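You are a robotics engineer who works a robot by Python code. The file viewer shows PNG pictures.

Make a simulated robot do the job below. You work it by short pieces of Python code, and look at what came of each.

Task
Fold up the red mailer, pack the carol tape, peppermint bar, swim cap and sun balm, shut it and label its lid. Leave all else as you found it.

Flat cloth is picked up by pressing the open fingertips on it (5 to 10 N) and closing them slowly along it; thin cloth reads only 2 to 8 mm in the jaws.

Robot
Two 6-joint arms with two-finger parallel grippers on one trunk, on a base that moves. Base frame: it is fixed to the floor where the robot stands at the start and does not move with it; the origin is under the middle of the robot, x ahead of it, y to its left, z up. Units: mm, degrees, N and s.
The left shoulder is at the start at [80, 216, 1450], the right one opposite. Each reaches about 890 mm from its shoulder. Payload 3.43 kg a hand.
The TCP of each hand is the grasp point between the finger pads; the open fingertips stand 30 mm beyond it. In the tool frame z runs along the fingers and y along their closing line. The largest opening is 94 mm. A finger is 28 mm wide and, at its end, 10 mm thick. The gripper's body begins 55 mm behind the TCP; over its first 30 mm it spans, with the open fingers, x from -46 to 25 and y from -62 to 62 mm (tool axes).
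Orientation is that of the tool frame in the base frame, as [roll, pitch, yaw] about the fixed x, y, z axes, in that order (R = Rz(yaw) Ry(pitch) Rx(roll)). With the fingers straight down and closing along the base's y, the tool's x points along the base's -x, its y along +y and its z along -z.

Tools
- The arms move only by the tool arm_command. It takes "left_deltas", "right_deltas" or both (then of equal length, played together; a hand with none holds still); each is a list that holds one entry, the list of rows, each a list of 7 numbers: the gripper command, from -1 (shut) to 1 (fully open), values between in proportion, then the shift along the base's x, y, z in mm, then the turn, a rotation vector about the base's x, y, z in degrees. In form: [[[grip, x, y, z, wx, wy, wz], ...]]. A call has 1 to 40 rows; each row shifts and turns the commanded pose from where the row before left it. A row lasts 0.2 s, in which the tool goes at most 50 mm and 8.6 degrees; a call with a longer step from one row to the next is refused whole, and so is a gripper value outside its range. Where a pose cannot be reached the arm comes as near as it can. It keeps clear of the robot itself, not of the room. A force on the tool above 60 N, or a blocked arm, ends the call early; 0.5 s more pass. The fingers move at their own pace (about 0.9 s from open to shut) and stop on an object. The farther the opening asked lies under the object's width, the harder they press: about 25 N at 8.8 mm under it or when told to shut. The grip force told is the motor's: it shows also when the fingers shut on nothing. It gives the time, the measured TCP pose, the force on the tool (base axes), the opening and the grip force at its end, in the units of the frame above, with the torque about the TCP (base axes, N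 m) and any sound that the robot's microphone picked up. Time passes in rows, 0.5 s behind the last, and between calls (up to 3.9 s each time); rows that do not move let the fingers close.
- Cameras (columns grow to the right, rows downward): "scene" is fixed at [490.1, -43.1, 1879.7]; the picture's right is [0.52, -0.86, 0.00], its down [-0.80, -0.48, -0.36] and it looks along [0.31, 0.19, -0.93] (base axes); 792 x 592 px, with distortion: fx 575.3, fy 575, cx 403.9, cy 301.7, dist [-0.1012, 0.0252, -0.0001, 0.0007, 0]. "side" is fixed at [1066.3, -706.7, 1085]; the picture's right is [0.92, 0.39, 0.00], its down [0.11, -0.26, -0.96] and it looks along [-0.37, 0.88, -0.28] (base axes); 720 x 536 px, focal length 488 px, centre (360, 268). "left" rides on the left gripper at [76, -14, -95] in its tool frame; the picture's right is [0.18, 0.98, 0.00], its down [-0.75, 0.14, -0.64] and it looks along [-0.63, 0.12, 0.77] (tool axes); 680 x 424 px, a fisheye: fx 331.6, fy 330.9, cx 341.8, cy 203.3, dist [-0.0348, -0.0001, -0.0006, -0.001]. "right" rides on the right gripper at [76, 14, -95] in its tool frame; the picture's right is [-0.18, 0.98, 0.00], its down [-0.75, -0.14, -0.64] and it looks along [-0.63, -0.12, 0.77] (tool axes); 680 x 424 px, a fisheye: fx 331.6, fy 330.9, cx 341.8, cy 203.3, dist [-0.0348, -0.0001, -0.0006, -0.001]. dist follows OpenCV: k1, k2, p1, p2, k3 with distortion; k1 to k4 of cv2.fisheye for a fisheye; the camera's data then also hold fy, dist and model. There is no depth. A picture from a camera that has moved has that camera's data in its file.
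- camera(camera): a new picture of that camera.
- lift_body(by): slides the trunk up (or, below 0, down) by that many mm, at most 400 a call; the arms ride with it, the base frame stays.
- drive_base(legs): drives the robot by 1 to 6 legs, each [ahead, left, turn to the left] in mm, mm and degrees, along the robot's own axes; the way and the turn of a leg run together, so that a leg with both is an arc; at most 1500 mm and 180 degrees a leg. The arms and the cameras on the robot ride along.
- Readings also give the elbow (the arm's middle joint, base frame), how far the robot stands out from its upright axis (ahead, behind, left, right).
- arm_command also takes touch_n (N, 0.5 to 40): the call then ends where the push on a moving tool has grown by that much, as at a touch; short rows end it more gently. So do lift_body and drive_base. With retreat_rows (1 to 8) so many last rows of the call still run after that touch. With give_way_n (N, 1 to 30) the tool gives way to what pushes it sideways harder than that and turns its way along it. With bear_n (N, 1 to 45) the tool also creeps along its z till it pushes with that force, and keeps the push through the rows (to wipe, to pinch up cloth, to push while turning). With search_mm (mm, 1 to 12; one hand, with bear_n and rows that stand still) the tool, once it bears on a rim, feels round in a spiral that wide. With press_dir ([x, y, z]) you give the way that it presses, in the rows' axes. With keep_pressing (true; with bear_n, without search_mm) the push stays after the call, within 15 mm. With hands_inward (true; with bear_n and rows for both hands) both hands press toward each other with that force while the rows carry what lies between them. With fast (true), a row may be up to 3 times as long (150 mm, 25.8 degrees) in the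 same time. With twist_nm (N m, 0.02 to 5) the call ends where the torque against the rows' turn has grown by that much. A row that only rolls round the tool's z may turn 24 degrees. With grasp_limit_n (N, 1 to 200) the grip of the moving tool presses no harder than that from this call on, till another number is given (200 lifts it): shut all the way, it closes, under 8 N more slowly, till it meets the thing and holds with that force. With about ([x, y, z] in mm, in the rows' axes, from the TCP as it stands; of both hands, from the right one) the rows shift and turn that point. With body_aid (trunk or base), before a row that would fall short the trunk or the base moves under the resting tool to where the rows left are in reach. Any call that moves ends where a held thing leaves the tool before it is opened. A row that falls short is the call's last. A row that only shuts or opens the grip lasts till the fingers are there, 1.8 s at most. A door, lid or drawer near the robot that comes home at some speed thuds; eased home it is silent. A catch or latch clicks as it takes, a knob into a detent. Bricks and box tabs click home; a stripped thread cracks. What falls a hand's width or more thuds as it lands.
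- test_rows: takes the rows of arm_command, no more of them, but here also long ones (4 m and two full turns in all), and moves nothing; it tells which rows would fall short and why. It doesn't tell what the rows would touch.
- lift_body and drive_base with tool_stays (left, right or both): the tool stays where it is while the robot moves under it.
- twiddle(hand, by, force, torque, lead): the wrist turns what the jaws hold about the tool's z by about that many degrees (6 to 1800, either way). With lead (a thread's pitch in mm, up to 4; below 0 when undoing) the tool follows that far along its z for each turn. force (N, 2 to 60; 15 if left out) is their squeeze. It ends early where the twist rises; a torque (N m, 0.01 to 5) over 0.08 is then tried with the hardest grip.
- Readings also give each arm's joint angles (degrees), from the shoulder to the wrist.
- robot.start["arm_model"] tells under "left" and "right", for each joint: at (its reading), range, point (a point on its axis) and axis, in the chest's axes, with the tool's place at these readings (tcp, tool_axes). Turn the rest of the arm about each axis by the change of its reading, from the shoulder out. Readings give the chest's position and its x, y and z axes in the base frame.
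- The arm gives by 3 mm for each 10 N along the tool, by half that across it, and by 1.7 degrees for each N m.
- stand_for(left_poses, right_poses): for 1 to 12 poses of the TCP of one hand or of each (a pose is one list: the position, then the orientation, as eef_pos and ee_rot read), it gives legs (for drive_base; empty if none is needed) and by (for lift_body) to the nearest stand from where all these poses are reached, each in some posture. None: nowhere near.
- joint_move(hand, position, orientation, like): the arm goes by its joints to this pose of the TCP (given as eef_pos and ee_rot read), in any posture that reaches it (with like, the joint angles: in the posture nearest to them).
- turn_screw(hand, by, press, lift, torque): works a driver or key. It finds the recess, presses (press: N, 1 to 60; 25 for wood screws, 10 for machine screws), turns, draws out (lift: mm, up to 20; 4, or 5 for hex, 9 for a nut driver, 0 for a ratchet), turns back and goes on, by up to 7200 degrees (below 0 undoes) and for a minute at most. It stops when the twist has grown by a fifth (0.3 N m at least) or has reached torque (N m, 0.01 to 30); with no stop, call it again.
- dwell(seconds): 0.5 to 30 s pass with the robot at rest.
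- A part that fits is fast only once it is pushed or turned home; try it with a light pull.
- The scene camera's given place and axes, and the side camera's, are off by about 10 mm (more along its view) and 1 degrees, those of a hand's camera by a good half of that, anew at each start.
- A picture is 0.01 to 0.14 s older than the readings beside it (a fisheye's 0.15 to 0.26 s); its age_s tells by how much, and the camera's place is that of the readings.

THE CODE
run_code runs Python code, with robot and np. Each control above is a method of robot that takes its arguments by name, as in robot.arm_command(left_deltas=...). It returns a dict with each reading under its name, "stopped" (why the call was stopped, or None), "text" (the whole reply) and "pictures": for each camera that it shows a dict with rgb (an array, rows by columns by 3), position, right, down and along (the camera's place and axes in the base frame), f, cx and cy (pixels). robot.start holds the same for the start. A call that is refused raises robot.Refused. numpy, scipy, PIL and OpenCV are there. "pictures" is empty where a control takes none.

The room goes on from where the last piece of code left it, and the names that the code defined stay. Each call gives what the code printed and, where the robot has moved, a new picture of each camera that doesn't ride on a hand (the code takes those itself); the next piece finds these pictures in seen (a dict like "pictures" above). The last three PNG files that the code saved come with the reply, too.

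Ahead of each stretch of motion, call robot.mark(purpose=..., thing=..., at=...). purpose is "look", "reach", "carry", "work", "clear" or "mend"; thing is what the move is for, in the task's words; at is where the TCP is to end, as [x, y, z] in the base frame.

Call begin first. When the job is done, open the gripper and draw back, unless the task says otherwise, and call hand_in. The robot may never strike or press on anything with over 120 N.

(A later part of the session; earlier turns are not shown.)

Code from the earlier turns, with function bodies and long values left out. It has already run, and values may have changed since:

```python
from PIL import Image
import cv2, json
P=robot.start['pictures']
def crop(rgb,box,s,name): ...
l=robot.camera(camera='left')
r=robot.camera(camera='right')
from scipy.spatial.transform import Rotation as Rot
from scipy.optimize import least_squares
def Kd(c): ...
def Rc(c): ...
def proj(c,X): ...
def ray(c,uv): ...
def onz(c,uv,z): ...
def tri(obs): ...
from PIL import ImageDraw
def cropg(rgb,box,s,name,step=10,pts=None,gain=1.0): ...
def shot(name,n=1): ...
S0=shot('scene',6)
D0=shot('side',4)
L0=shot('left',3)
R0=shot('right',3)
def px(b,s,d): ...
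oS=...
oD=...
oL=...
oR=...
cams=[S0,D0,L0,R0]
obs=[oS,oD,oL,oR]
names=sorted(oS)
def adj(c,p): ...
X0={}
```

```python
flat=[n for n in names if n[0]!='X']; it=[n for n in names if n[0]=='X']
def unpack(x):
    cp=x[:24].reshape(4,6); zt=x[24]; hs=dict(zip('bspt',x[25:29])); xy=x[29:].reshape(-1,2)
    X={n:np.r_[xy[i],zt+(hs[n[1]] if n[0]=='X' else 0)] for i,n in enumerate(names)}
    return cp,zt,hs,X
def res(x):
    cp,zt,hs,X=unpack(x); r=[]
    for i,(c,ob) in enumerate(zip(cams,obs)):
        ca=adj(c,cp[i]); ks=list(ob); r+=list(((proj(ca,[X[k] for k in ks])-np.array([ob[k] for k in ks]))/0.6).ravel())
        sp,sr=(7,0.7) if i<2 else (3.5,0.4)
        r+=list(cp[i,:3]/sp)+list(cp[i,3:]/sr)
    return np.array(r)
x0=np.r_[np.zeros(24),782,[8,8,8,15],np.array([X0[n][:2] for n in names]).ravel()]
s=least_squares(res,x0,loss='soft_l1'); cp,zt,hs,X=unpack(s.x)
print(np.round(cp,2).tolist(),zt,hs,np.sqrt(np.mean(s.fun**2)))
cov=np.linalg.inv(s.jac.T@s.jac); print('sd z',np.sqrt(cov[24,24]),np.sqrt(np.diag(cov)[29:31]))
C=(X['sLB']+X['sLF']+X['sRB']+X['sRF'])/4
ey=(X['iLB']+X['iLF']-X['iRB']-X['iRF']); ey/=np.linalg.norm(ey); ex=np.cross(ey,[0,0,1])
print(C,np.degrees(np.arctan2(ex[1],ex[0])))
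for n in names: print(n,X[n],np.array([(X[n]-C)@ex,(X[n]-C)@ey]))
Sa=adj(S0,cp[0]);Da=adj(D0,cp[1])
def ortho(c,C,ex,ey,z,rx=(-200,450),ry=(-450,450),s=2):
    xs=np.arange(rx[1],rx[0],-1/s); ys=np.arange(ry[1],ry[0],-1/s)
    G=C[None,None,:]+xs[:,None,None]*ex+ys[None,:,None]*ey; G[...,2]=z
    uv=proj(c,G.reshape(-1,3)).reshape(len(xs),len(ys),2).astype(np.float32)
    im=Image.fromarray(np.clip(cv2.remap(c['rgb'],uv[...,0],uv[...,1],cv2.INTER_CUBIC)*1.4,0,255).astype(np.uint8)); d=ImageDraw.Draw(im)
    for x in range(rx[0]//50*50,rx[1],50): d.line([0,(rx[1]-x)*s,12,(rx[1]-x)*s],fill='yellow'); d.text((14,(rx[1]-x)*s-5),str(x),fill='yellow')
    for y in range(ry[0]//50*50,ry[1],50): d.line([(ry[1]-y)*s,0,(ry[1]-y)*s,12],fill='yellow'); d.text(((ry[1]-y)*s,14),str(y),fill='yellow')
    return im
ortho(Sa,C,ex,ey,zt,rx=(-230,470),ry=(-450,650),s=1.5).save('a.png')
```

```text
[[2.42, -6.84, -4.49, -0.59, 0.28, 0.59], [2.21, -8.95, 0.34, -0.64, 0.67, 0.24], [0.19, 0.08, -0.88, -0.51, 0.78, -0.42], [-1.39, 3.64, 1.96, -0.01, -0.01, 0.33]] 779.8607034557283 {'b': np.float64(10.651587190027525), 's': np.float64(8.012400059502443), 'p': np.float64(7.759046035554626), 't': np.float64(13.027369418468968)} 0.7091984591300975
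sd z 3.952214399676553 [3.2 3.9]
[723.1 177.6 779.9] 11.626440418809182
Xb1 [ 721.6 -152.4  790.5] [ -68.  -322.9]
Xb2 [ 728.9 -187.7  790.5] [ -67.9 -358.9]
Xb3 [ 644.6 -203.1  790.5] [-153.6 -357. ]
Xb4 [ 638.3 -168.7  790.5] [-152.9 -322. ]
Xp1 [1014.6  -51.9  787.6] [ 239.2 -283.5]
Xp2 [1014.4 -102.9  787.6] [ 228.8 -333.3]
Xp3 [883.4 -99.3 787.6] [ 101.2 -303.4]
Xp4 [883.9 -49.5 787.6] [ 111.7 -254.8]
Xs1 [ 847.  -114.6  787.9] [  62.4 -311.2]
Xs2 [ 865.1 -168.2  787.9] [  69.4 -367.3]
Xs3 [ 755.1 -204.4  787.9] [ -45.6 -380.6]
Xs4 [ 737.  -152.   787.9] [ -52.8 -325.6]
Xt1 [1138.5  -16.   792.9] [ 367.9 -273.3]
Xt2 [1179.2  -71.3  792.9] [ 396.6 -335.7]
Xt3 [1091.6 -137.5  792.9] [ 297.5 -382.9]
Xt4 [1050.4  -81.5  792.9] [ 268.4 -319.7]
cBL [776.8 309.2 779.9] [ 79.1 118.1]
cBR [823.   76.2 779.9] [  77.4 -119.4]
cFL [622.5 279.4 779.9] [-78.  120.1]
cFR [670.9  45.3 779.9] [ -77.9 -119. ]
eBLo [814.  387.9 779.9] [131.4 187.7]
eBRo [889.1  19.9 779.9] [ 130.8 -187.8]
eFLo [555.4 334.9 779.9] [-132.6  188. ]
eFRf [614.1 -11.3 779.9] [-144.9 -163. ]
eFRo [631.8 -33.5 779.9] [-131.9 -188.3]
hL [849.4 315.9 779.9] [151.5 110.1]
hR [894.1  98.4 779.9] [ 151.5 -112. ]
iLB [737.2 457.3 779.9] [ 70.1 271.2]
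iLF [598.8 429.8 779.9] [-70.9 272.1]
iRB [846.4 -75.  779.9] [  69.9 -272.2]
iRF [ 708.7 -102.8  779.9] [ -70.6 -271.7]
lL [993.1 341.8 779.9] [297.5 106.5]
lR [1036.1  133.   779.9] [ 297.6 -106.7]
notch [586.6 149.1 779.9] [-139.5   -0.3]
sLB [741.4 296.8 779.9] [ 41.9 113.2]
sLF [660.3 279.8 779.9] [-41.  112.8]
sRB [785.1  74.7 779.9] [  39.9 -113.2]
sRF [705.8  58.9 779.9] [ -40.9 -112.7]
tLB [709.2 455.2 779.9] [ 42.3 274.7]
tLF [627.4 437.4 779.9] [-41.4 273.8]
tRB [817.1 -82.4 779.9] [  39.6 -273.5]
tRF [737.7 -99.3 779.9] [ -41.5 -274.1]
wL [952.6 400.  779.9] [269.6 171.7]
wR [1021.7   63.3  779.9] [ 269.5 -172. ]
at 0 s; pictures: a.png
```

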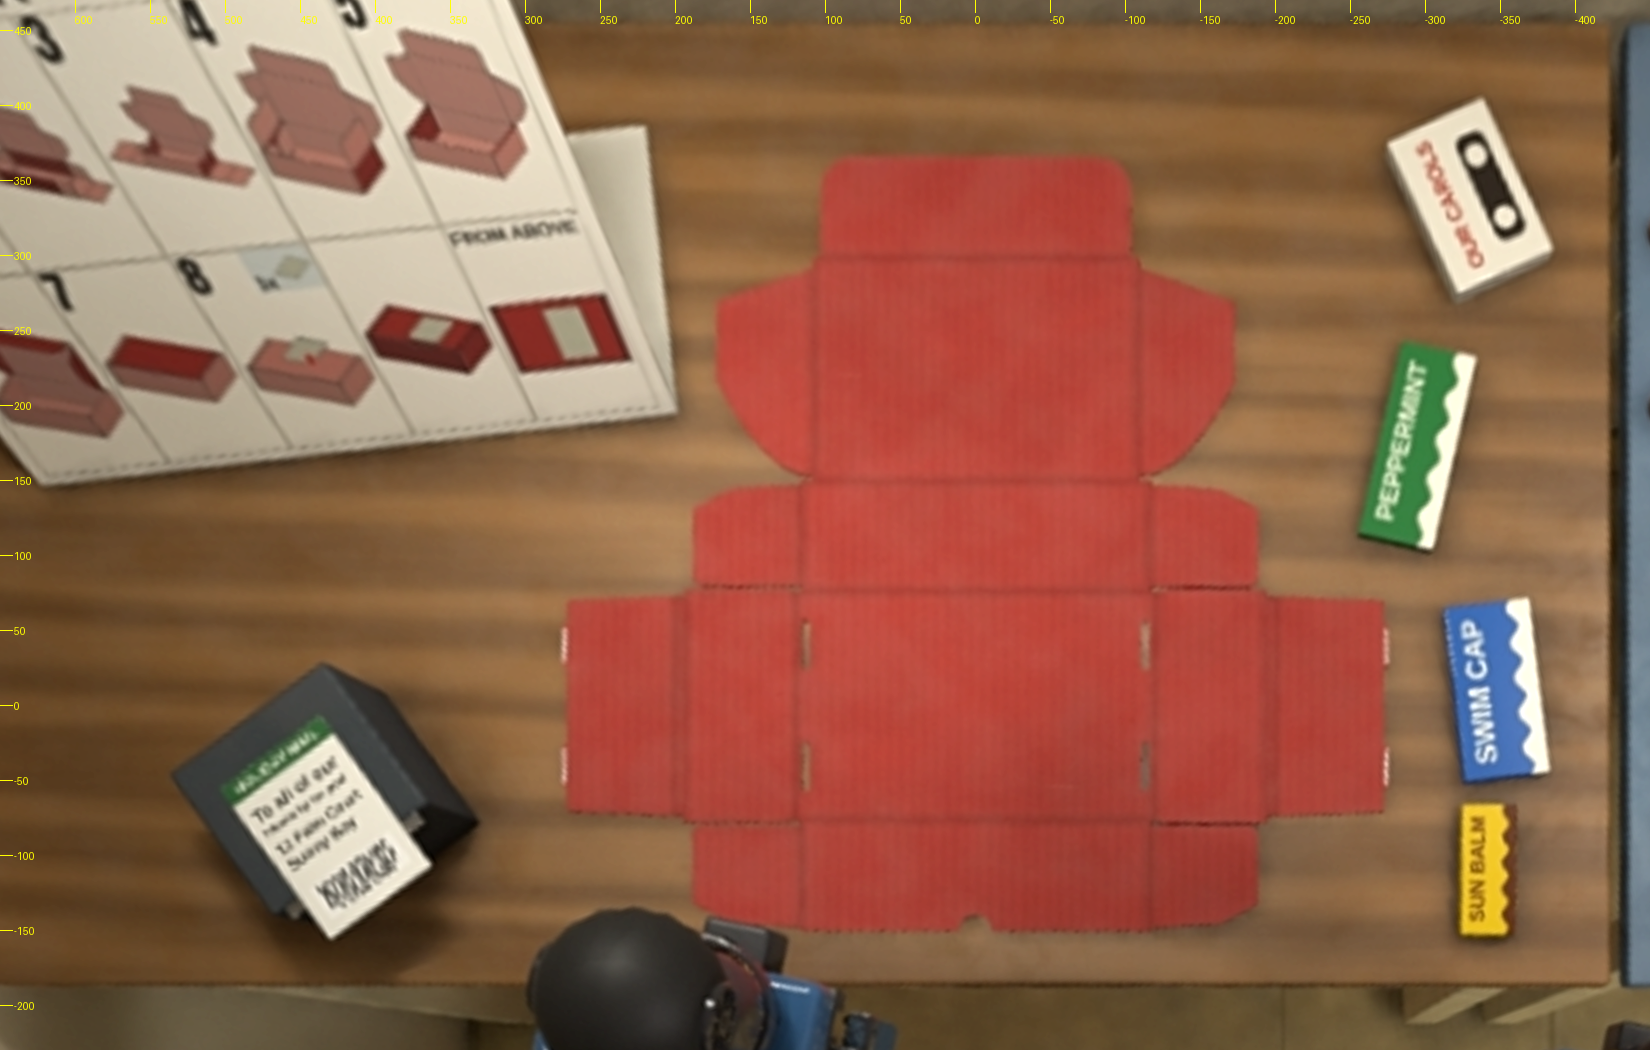

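```python
import time
La=adj(L0,cp[2]);Ra=adj(R0,cp[3])
for n in flat:
    o=[(c,ob[n]) for c,ob in zip([Sa,Da,La,Ra],obs) if n in ob]
    if len(o)>1: print(n,round(tri(o)[0][2]-zt,1),end='; ')
print()
B=lambda p: np.array([(np.array(p)-C)@ex,(np.array(p)-C)@ey,p[2]-zt])
for nm,uv,z in [('basefront',(270,548),300),('bin',(60,555),300),('bin2',(20,590),300),('legR',(470,500),0),('tabFL',(31,316),zt),('tabFR',(548,514),zt)]:
    p=onz(Sa,uv,z)[0]; print(nm,p,B(p))
for nm,c,uv in [('legL',L0,(512,38)),('legR',L0,(213,37)),('legR',R0,(325,42)),('legR2',R0,(353,33))]:
    p=onz(c,uv,0)[0]; print(nm,p,B(p))
cropg(D0['rgb'],(50,90,200,280),6,'a.png',gain=1.8)
cropg(S0['rgb'],(0,350,420,592),3.5,'b.png',gain=1.8)
cropg(D0['rgb'],(225,30,335,195),6,'c.png',gain=1.8)
```

```text
cBL 1.4; cBR 0.8; cFL -0.7; cFR -0.1; eFLo -4.2; eFRf -1.1; eFRo -0.5; hL -0.7; hR -1.0; iLB -0.8; iLF -1.1; iRB 0.4; iRF -0.9; lR -0.4; notch 1.7; sLB -0.2; sLF 1.7; sRB 0.6; sRF 0.3; tLB -2.0; tLF 0.2; tRB 0.2; tRF 0.2; wR 0.2; 
basefront [242.1 188.7 300. ] [-468.9  107.8 -479.9]
bin [-80.1 645.5 300. ] [-692.4  620.3 -479.9]
bin2 [-206.9  679.2  300. ] [-809.8  678.8 -479.9]
legR [ 641.1 -214.2    0. ] [-159.3 -367.2 -779.9]
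tabFL [406.5 805.9 779.9] [-183.5  679.2    0. ]
tabFR [ 631.3 -280.4  779.9] [-182.3 -430.     0. ]
legL [453.  806.7   0. ] [-137.8  670.7 -779.9]
legR [ 666.  -206.4    0. ] [-133.3 -364.6 -779.9]
legR [ 657.4 -321.5    0. ] [-164.9 -475.6 -779.9]
legR2 [ 644.1 -231.1    0. ] [-159.8 -384.3 -779.9]
at 0 s; pictures: a.png, b.png, c.png
```

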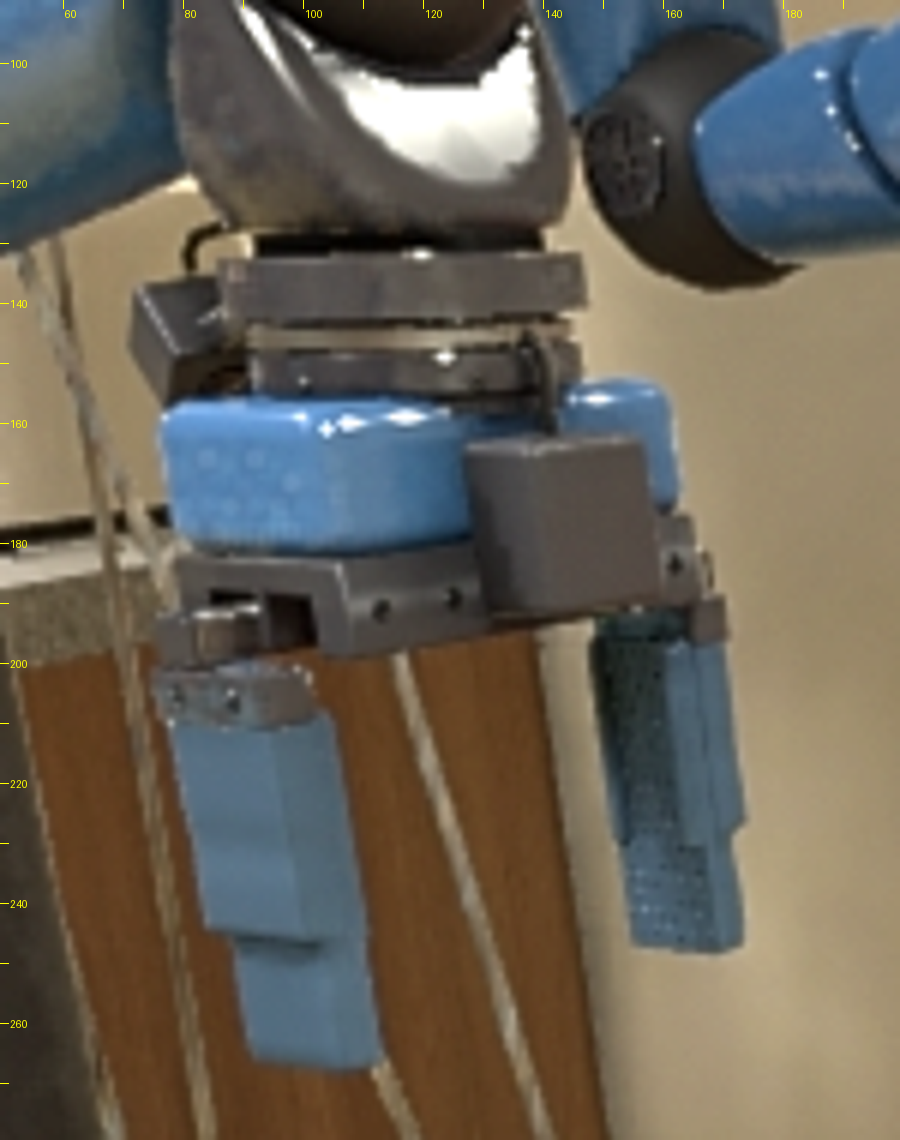

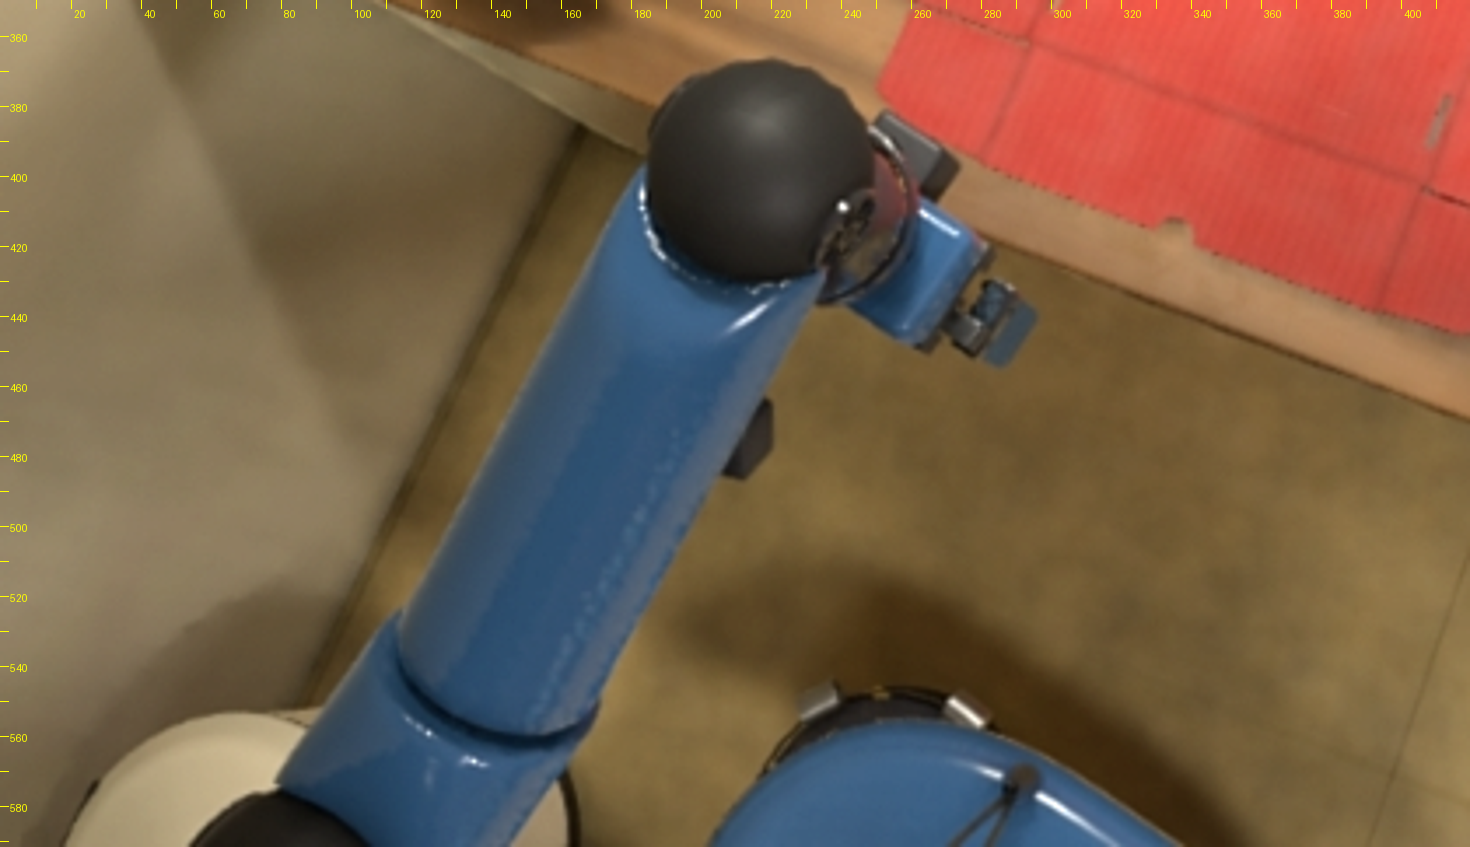

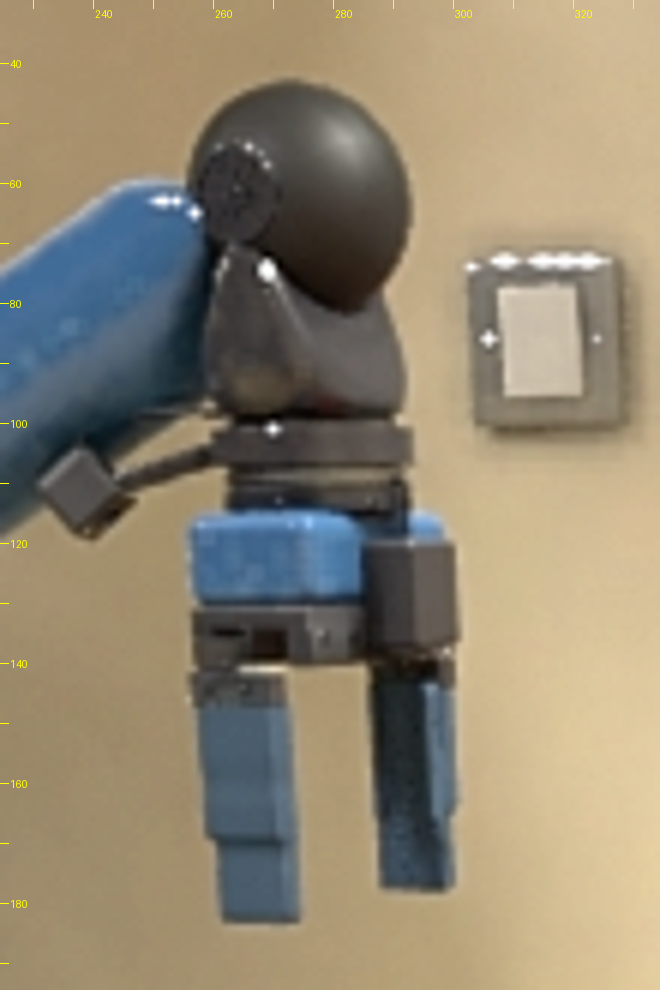

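```python
AM=robot.start['arm_model']
def fk(hand,q,pts=False):
    m=AM[hand]; Rr=np.eye(3); t=np.zeros(3); ps=[]
    for i in range(7):
        a=np.array(m['axis'][i]); p=np.array(m['point'][i]); ps.append(Rr@p+t)
        if np.linalg.norm(a)<.5: continue
        Ri=Rot.from_rotvec(a/np.linalg.norm(a)*np.radians(q[i]-m['at'][i])).as_matrix()
        t=t+Rr@(p-Ri@p); Rr=Rr@Ri
    Rt=Rr@np.array(m['tool_axes']).T; pt=Rr@np.array(m['tcp'])+t
    return (pt,Rt,ps) if pts else (pt,Rt)
IDX=[0,1,3,4,5,6]
def ik(hand,p,Rt,q0):
    m=AM[hand]; lo=np.array(m['range'])[IDX,0]; hi=np.array(m['range'])[IDX,1]
    def f(x):
        q=np.zeros(7);q[IDX]=x; a,b=fk(hand,q)
        return np.r_[a-p,200*Rot.from_matrix(b@Rt.T).as_rotvec()]
    s=least_squares(f,np.clip(np.array(q0)[IDX],lo+.1,hi-.1),bounds=(lo,hi),max_nfev=60)
    q=np.zeros(7);q[IDX]=s.x; return q,np.linalg.norm(s.fun)
# tool orientation in the box frame: yaw 0 = closing along v, camera towards the robot; then lean
Rdown=np.array([[-1,0,0],[0,1,0],[0,0,-1.]])
def Rz(a): return Rot.from_euler('z',a,degrees=True).as_matrix()
def Rx(a): return Rot.from_euler('x',a,degrees=True).as_matrix()
def Ry(a): return Rot.from_euler('y',a,degrees=True).as_matrix()
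def ori(yaw=0,back=0,left=0):
    # back>0: top of the hand leans towards the robot; left>0: top leans to the left
    return Ry(-back)@Rx(-left)@Rz(yaw)@Rdown
def chk(hand,tip,Rt,stand,q0=None):
    u0,v0,h=stand
    p=np.array(tip,float)-30*Rt[:,2]-np.array([u0,v0,h-zt])
    q,e=ik(hand,p,Rt,AM[hand]['at'] if q0 is None else q0)
    el=fk(hand,q,True)[2][3]+np.array([u0,v0,h-zt])
    return q,e,el
tests=[('left',(0,90,0),ori(0,0,45)),('left',(0,90,0),ori(-90,0,45)),('left',(0,0,0),ori(0,30,0)),('right',(-105,-30,0),ori(90,3,0)),('right',(-105,-30,0),ori(-90,3,0)),
('right',(320,0,0),ori(90,-3,0)),('right',(340,-60,0),ori(0,40,0)),('right',(333,-328,0),ori(35,0,0)),('right',(333,-328,0),ori(35,20,0)),('right',(170,-293,0),ori(-12,0,0)),('right',(-110,-340,0),ori(0,0,0)),
('right',(0,-230,0),ori(0,0,-3)),('left',(0,230,0),ori(0,0,3)),('right',(100,-50,50),ori(90,-30,0)),('right',(100,-90,50),ori(90,0,-40)),('left',(-110,400,65),ori(0,80,0))]
for stand in [(-520,0,1350),(-470,0,1350),(-470,0,1280),(-430,0,1300)]:
    print(stand)
    for h,t,Rt in tests:
        q,e,el=chk(h,t,Rt,stand); print('  ',h,t,q[IDX].round(0),round(e,1),el.round(0))
```

```text
(-520, 0, 1350)
   left (0, 90, 0) [  5.  15.  70.  45. -90.  -7.] 0.0 [-312.  227.  230.]
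   left (0, 90, 0) [  5.  15.  70.  45. -90. -97.] 0.0 [-312.  227.  230.]
   left (0, 0, 0) [-34.   5.  90. -17. -70.  36.] 0.0 [-383.  178.  213.]
   right (-105, -30, 0) [-30.   3.  98.  -2. -98. -60.] 0.0 [-394. -189.  210.]
   right (-105, -30, 0) [-30.   3.  98.  -2. -98. 120.] 0.0 [-394. -189.  210.]
   right (320, 0, 0) [-16.  58.  12.   1. -50. -75.] 141.8 [-125. -127.  412.]
   right (340, -60, 0) [-13.  52.  12. -18. -21.  26.] 69.3 [-140. -145.  376.]
   right (333, -328, 0) [  8.  58.  12.  -0. -49. -43.] 128.3 [-117. -263.  409.]
   right (333, -328, 0) [  9.  55.  12.   4. -37. -46.] 85.6 [-125. -266.  395.]
   right (170, -293, 0) [  7.  55.  12.  -0. -65.   5.] 12.5 [-124. -256.  394.]
   right (-110, -340, 0) [  21.   -0.  102.   -0. -102.  -21.] 0.0 [-408. -228.  208.]
   right (0, -230, 0) [  3.  14.  84.   3. -98.  -3.] 0.0 [-319. -223.  227.]
   left (0, 230, 0) [  3.  14.  84.   3. -98.  -3.] 0.0 [-319.  223.  227.]
   right (100, -50, 50) [-14.  59.  12.   7. -91. -76.] 45.2 [-120. -135.  416.]
   right (100, -90, 50) [  3.  32.  54.  40. -89. -94.] 0.0 [-215. -226.  285.]
   left (-110, 400, 65) [  62.  -20.   96.   86.  -60. -100.] 0.0 [-483.  136.  217.]
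(-470, 0, 1350)
   left (0, 90, 0) [  6.   6.  82.  45. -93.  -6.] 0.0 [-314.  223.  214.]
   left (0, 90, 0) [  6.   6.  82.  45. -93. -96.] 0.0 [-314.  223.  214.]
   left (0, 0, 0) [-38.  -1.  97. -19. -73.  40.] 0.0 [-368.  198.  207.]
   right (-105, -30, 0) [-34.  -4. 106.  -2. -99. -56.] 0.0 [-381. -209.  206.]
   right (-105, -30, 0) [-34.  -4. 106.  -2. -99. 124.] 0.0 [-381. -209.  206.]
   right (320, 0, 0) [-17.  58.  12.   1. -54. -74.] 107.0 [ -78. -122.  408.]
   right (340, -60, 0) [-15.  51.  12. -21. -23.  31.] 30.1 [ -97. -139.  368.]
   right (333, -328, 0) [  9.  57.  12.  -0. -54. -44.] 92.5 [ -69. -266.  405.]
   right (333, -328, 0) [ 10.  54.  12.   4. -41. -47.] 47.7 [ -78. -269.  390.]
   right (170, -293, 0) [  8.  39.  45.  -0. -83.   4.] 0.0 [-138. -251.  310.]
   right (-110, -340, 0) [  24.   -8.  109.   -0. -102.  -24.] 0.0 [-401. -211.  206.]
   right (0, -230, 0) [   4.    6.   95.    3. -101.   -3.] 0.0 [-318. -221.  213.]
   left (0, 230, 0) [   4.    6.   95.    3. -101.   -3.] 0.0 [-318.  221.  213.]
   right (100, -50, 50) [-15.  57.  12.   8. -96. -76.] 14.8 [ -76. -130.  407.]
   right (100, -90, 50) [  3.  22.  71.  40. -94. -90.] 0.0 [-219. -225.  249.]
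   left (-110, 400, 65) [  75.  -23.   98.   84.  -73. -102.] 0.0 [-418.  112.  222.]
(-470, 0, 1280)
   left (0, 90, 0) [   6.    6.   95.   46. -102.    3.] 0.0 [-317.  223.  144.]
   left (0, 90, 0) [   6.    6.   95.   46. -102.  -87.] 0.0 [-317.  223.  144.]
   left (0, 0, 0) [-38.  -0. 109. -18. -84.  36.] 0.0 [-363.  194.  138.]
   right (-105, -30, 0) [ -34.   -2.  116.   -2. -112.  -57.] 0.0 [-369. -201.  137.]
   right (-105, -30, 0) [ -34.   -2.  116.   -2. -112.  124.] 0.0 [-369. -201.  137.]
   right (320, 0, 0) [-17.  63.  12.   1. -63. -74.] 85.0 [ -65. -118.  369.]
   right (340, -60, 0) [-15.  50.  25. -16. -37.  25.] 0.0 [ -98. -137.  297.]
   right (333, -328, 0) [  9.  63.  12.  -0. -62. -44.] 70.0 [ -55. -268.  367.]
   right (333, -328, 0) [ 10.  60.  12.   4. -50. -47.] 21.1 [ -62. -273.  353.]
   right (170, -293, 0) [  8.  37.  61.  -0. -97.   4.] 0.0 [-147. -249.  232.]
   right (-110, -340, 0) [  24.   -5.  120.   -0. -115.  -24.] 0.0 [-388. -217.  136.]
   right (0, -230, 0) [   4.    7.  105.    3. -113.   -3.] 0.0 [-306. -221.  146.]
   left (0, 230, 0) [   4.    7.  105.    3. -113.   -3.] 0.0 [-306.  221.  146.]
   right (100, -50, 50) [ -15.   55.   29.    8. -113.  -73.] 0.0 [ -84. -132.  322.]
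   right (100, -90, 50) [   3.   23.   83.   41. -104.  -82.] 0.0 [-215. -225.  181.]
   left (-110, 400, 65) [ 75. -26. 113.  80. -75. -90.] 0.0 [-422.   95.  158.]
(-430, 0, 1300)
   left (0, 90, 0) [   7.   -1.   99.   46. -100.    1.] 0.0 [-317.  219.  158.]
   left (0, 90, 0) [   7.   -1.   99.   46. -100.  -89.] 0.0 [-317.  219.  158.]
   left (0, 0, 0) [-43.  -6. 111. -20. -83.  41.] 0.0 [-349.  215.  156.]
   right (-105, -30, 0) [ -39.   -8.  119.   -2. -108.  -52.] 0.0 [-360. -223.  156.]
   right (-105, -30, 0) [ -39.   -8.  119.   -2. -108.  128.] 0.0 [-360. -223.  156.]
   right (320, 0, 0) [-18.  61.  12.   1. -64. -73.] 63.8 [ -31. -115.  377.]
   right (340, -60, 0) [-16.  38.  45. -15. -45.  23.] 0.0 [-109. -146.  256.]
   right (333, -328, 0) [  9.  61.  12.  -0. -64. -44.] 48.1 [ -21. -270.  375.]
   right (333, -328, 0) [ 11.  55.  20.   4. -55. -47.] 0.0 [ -39. -274.  341.]
   right (170, -293, 0) [  8.  29.  71.  -0. -99.   4.] 0.0 [-146. -246.  220.]
   right (-110, -340, 0) [  27.  -12.  123.   -0. -111.  -27.] 0.0 [-386. -197.  158.]
   right (0, -230, 0) [   4.    1.  110.    3. -111.   -3.] 0.0 [-310. -219.  158.]
   left (0, 230, 0) [   4.    1.  110.    3. -111.   -3.] 0.0 [-310.  219.  158.]
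   right (100, -50, 50) [ -16.   49.   36.    9. -115.  -72.] 16.2 [ -66. -133.  308.]
   right (100, -90, 50) [   3.   16.   89.   41. -104.  -82.] 0.0 [-216. -223.  182.]
   left (-110, 400, 65) [ 87. -26. 110.  80. -86. -96.] 0.0 [-356.   89.  179.]
at 0 s; pictures: none, as the robot has not moved
```

```python
ST=dict(robot.start); LOG=[]
def upd(r,show=True):
    for k,v in r.items():
        if k not in('pictures',): ST[k]=v
    LOG.append({k:v for k,v in r.items() if k!='pictures'})
    if show: brief(r)
    return r
BF=dict(C=C.copy(),a=np.degrees(np.arctan2(ex[1],ex[0])))   # box frame: origin on the table under the base's middle
BF['C'][2]=zt-2
def Wp(p): return BF['C']+Rz(BF['a'])@np.array(p,float)
def Bp(p): return Rz(-BF['a'])@(np.array(p,float)-BF['C'])
def Wv(v): return Rz(BF['a'])@np.array(v,float)
def Bv(v): return Rz(-BF['a'])@np.array(v,float)
def pose(h): return np.array(ST[h+'_eef_pos'],float),Rot.from_euler('xyz',ST[h+'_ee_rot'],degrees=True).as_matrix()
def bpose(h):
    p,Rr=pose(h); return Bp(p),Rz(-BF['a'])@Rr
def brief(r):
    print('t',r.get('t'),'stopped:',r.get('stopped'),{k:v for k,v in r.items() if k not in robot.start and k not in('pictures',)})
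    for h in('left','right'):
        if h+'_eef_pos' in r:
            p,Rr=bpose(h); print(' ',h,'tip',p+30*Rr[:,2],'z',Rr[:,2].round(3).tolist(),'F',Bv(r[h+'_ft_force']),'T',Bv(r[h+'_wrist_torque']).round(2).tolist(),'w',r[h+'_grip_width'],r[h+'_grip_force'],'q',np.array(r[h+'_joint angles'])[IDX].round(0))
    known=('t:','left_','right_','trunk','robot x','stands out','chest')
    for ln in r.get('text','').split('\n'):
        if ln and not ln.startswith(known): print('  >>',ln)
def drive_to(p,head,**kw):
    x,y,hd=ST['robot x, y, heading']; d=(Rz(-hd)@np.r_[p[0]-x,p[1]-y,0])[:2]; th=np.radians(head-hd)
    if abs(th)>1e-4:
        V=np.array([[np.sin(th),-(1-np.cos(th))],[1-np.cos(th),np.sin(th)]])/th; d=np.linalg.solve(V,d)
    return upd(robot.drive_base(legs=[[float(d[0]),float(d[1]),float(head-hd)]],**kw))
robot.mark(purpose='reach',thing='red mailer',at=Wp((18,205,215)).tolist())
r=drive_to(Wp((-470,0,0)),BF['a'])
print(r['text'])
L1=shot('left',3);R1=shot('right',3)
Image.fromarray(np.vstack([L1['rgb'],R1['rgb']])).resize((1360,1696),Image.BICUBIC).save('c.png')
```

```text
t 3.6 stopped: None {}
  left tip [ 19.2 209.3 185.8] z [0.002, -0.002, -1.0] F [-0.3 -0.4  0.2] T [-0.07, -0.01, 0.03] w 94.0 0.0 q [  -2.   11.  104.   -0. -114.    2.]
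  right tip [  63.8 -236.8  135.7] z [-0.002, 0.002, -1.0] F [ 0.4 -0.2  0.1] T [0.01, 0.01, -0.02] w 93.7 0.1 q [   4.   16.   87.    0. -103.   -4.]
t: 3.6
left_eef_pos: [699.7, 386.5, 993.7]
left_ee_rot: [-179.9, 0.1, -168.2]
left_ft_force: [-0.2, -0.4, 0.2]
left_wrist_torque: [-0.07, -0.02, 0.03]
left_grip_width: 94.0
left_grip_force: 0.0
left_joint angles: [-2.0, 10.7, 0.0, 103.7, -0.1, -114.4, 1.9]
left_elbow: [400.0, 335.5, 1102.3]
right_eef_pos: [833.4, -41.6, 943.6]
right_ee_rot: [179.9, -0.1, -168.1]
right_ft_force: [0.4, -0.1, 0.1]
right_wrist_torque: [0.01, 0.01, -0.02]
right_grip_width: 93.7
right_grip_force: 0.1
right_joint angles: [3.6, 15.9, 0.0, 87.3, 0.0, -103.3, -3.6]
right_elbow: [520.4, -85.6, 1110.5]
trunk travel left (down, up): [-782.0, 58.0]
robot x, y, heading: [263.8, 86.6, 11.9]
stands out: [578.0, 381.0, 360.0, 353.0]
chest position: [264.2, 88.5, 1449.9]
chest axes: [[0.9784, 0.2068, -0.0009], [-0.2068, 0.9784, -0.0001], [0.0008, 0.0003, 1.0]]
at 4 s; pictures: scene, side, c.png
```

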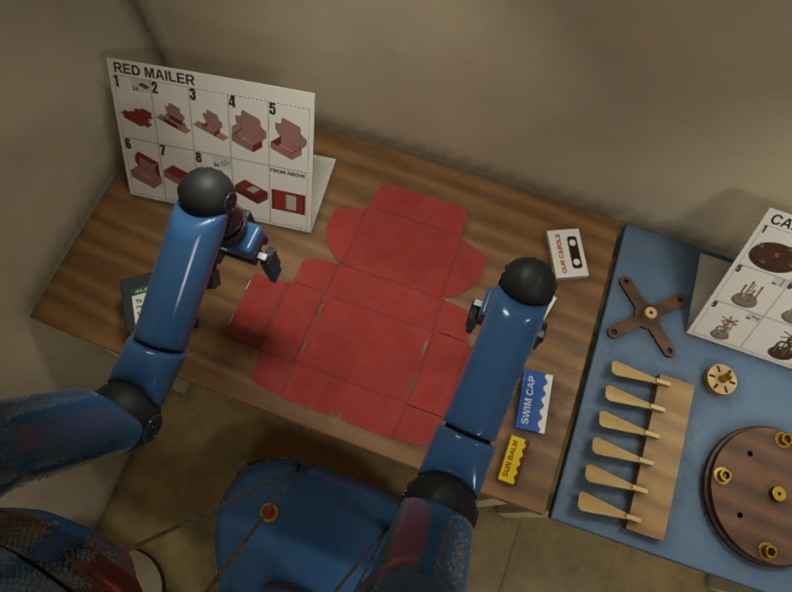

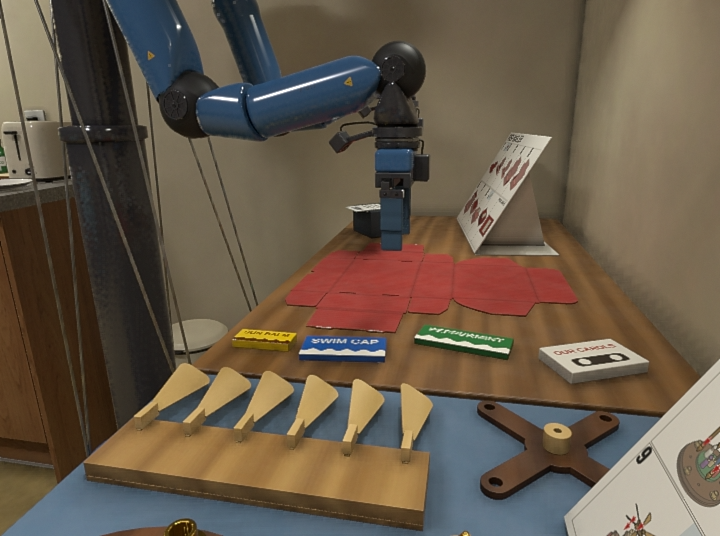

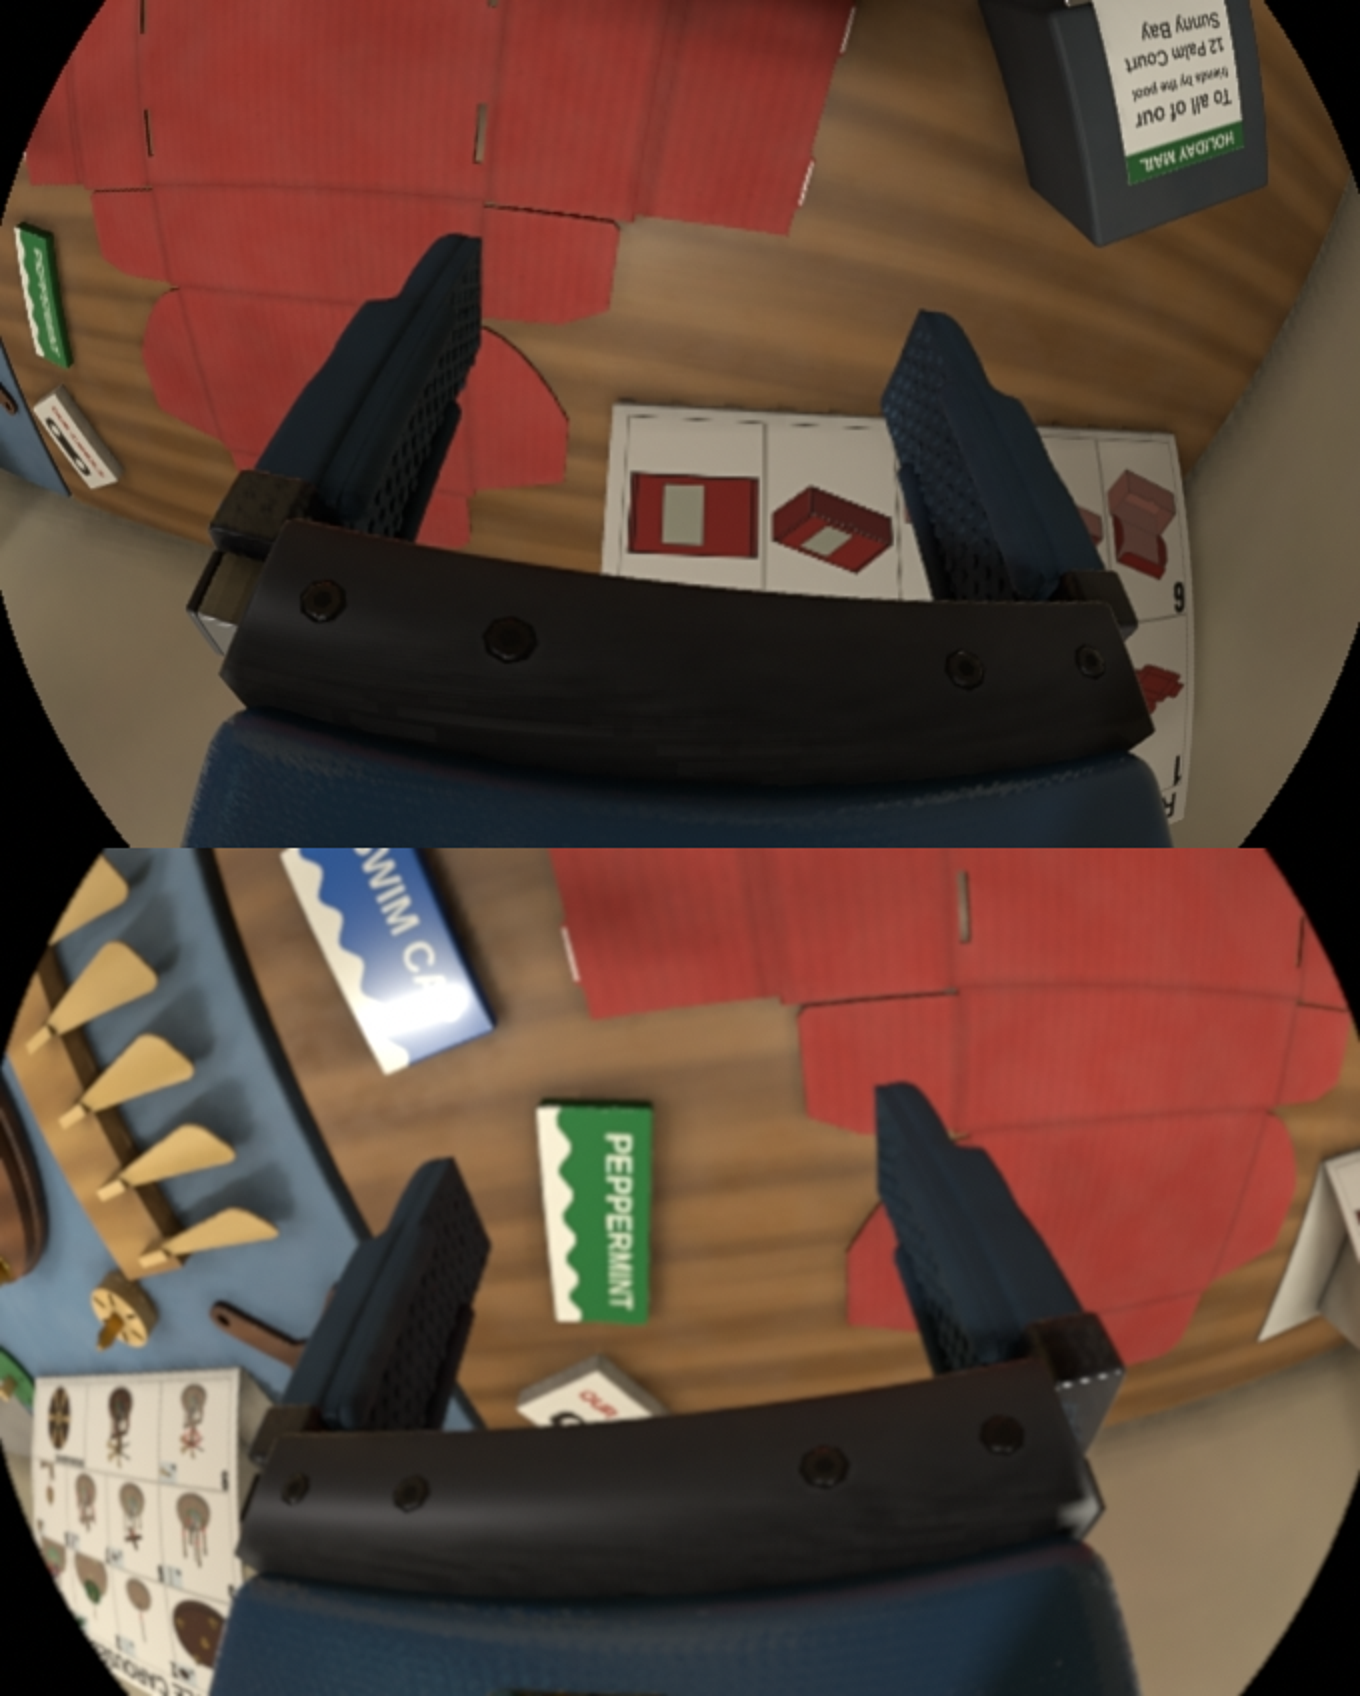

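```python
S1=shot('scene',3);D1=shot('side',3)
L1=shot('left',6);R1=shot('right',4)
cropg(L1['rgb'],(0,0,440,280),3.5,'a.png',gain=1.8)
cropg(R1['rgb'],(130,0,680,290),3,'b.png',gain=1.4)
cropg(L1['rgb'],(295,195,455,300),9,'c.png',gain=1.7)
```

```text
at 4 s; pictures: a.png, b.png, c.png
```

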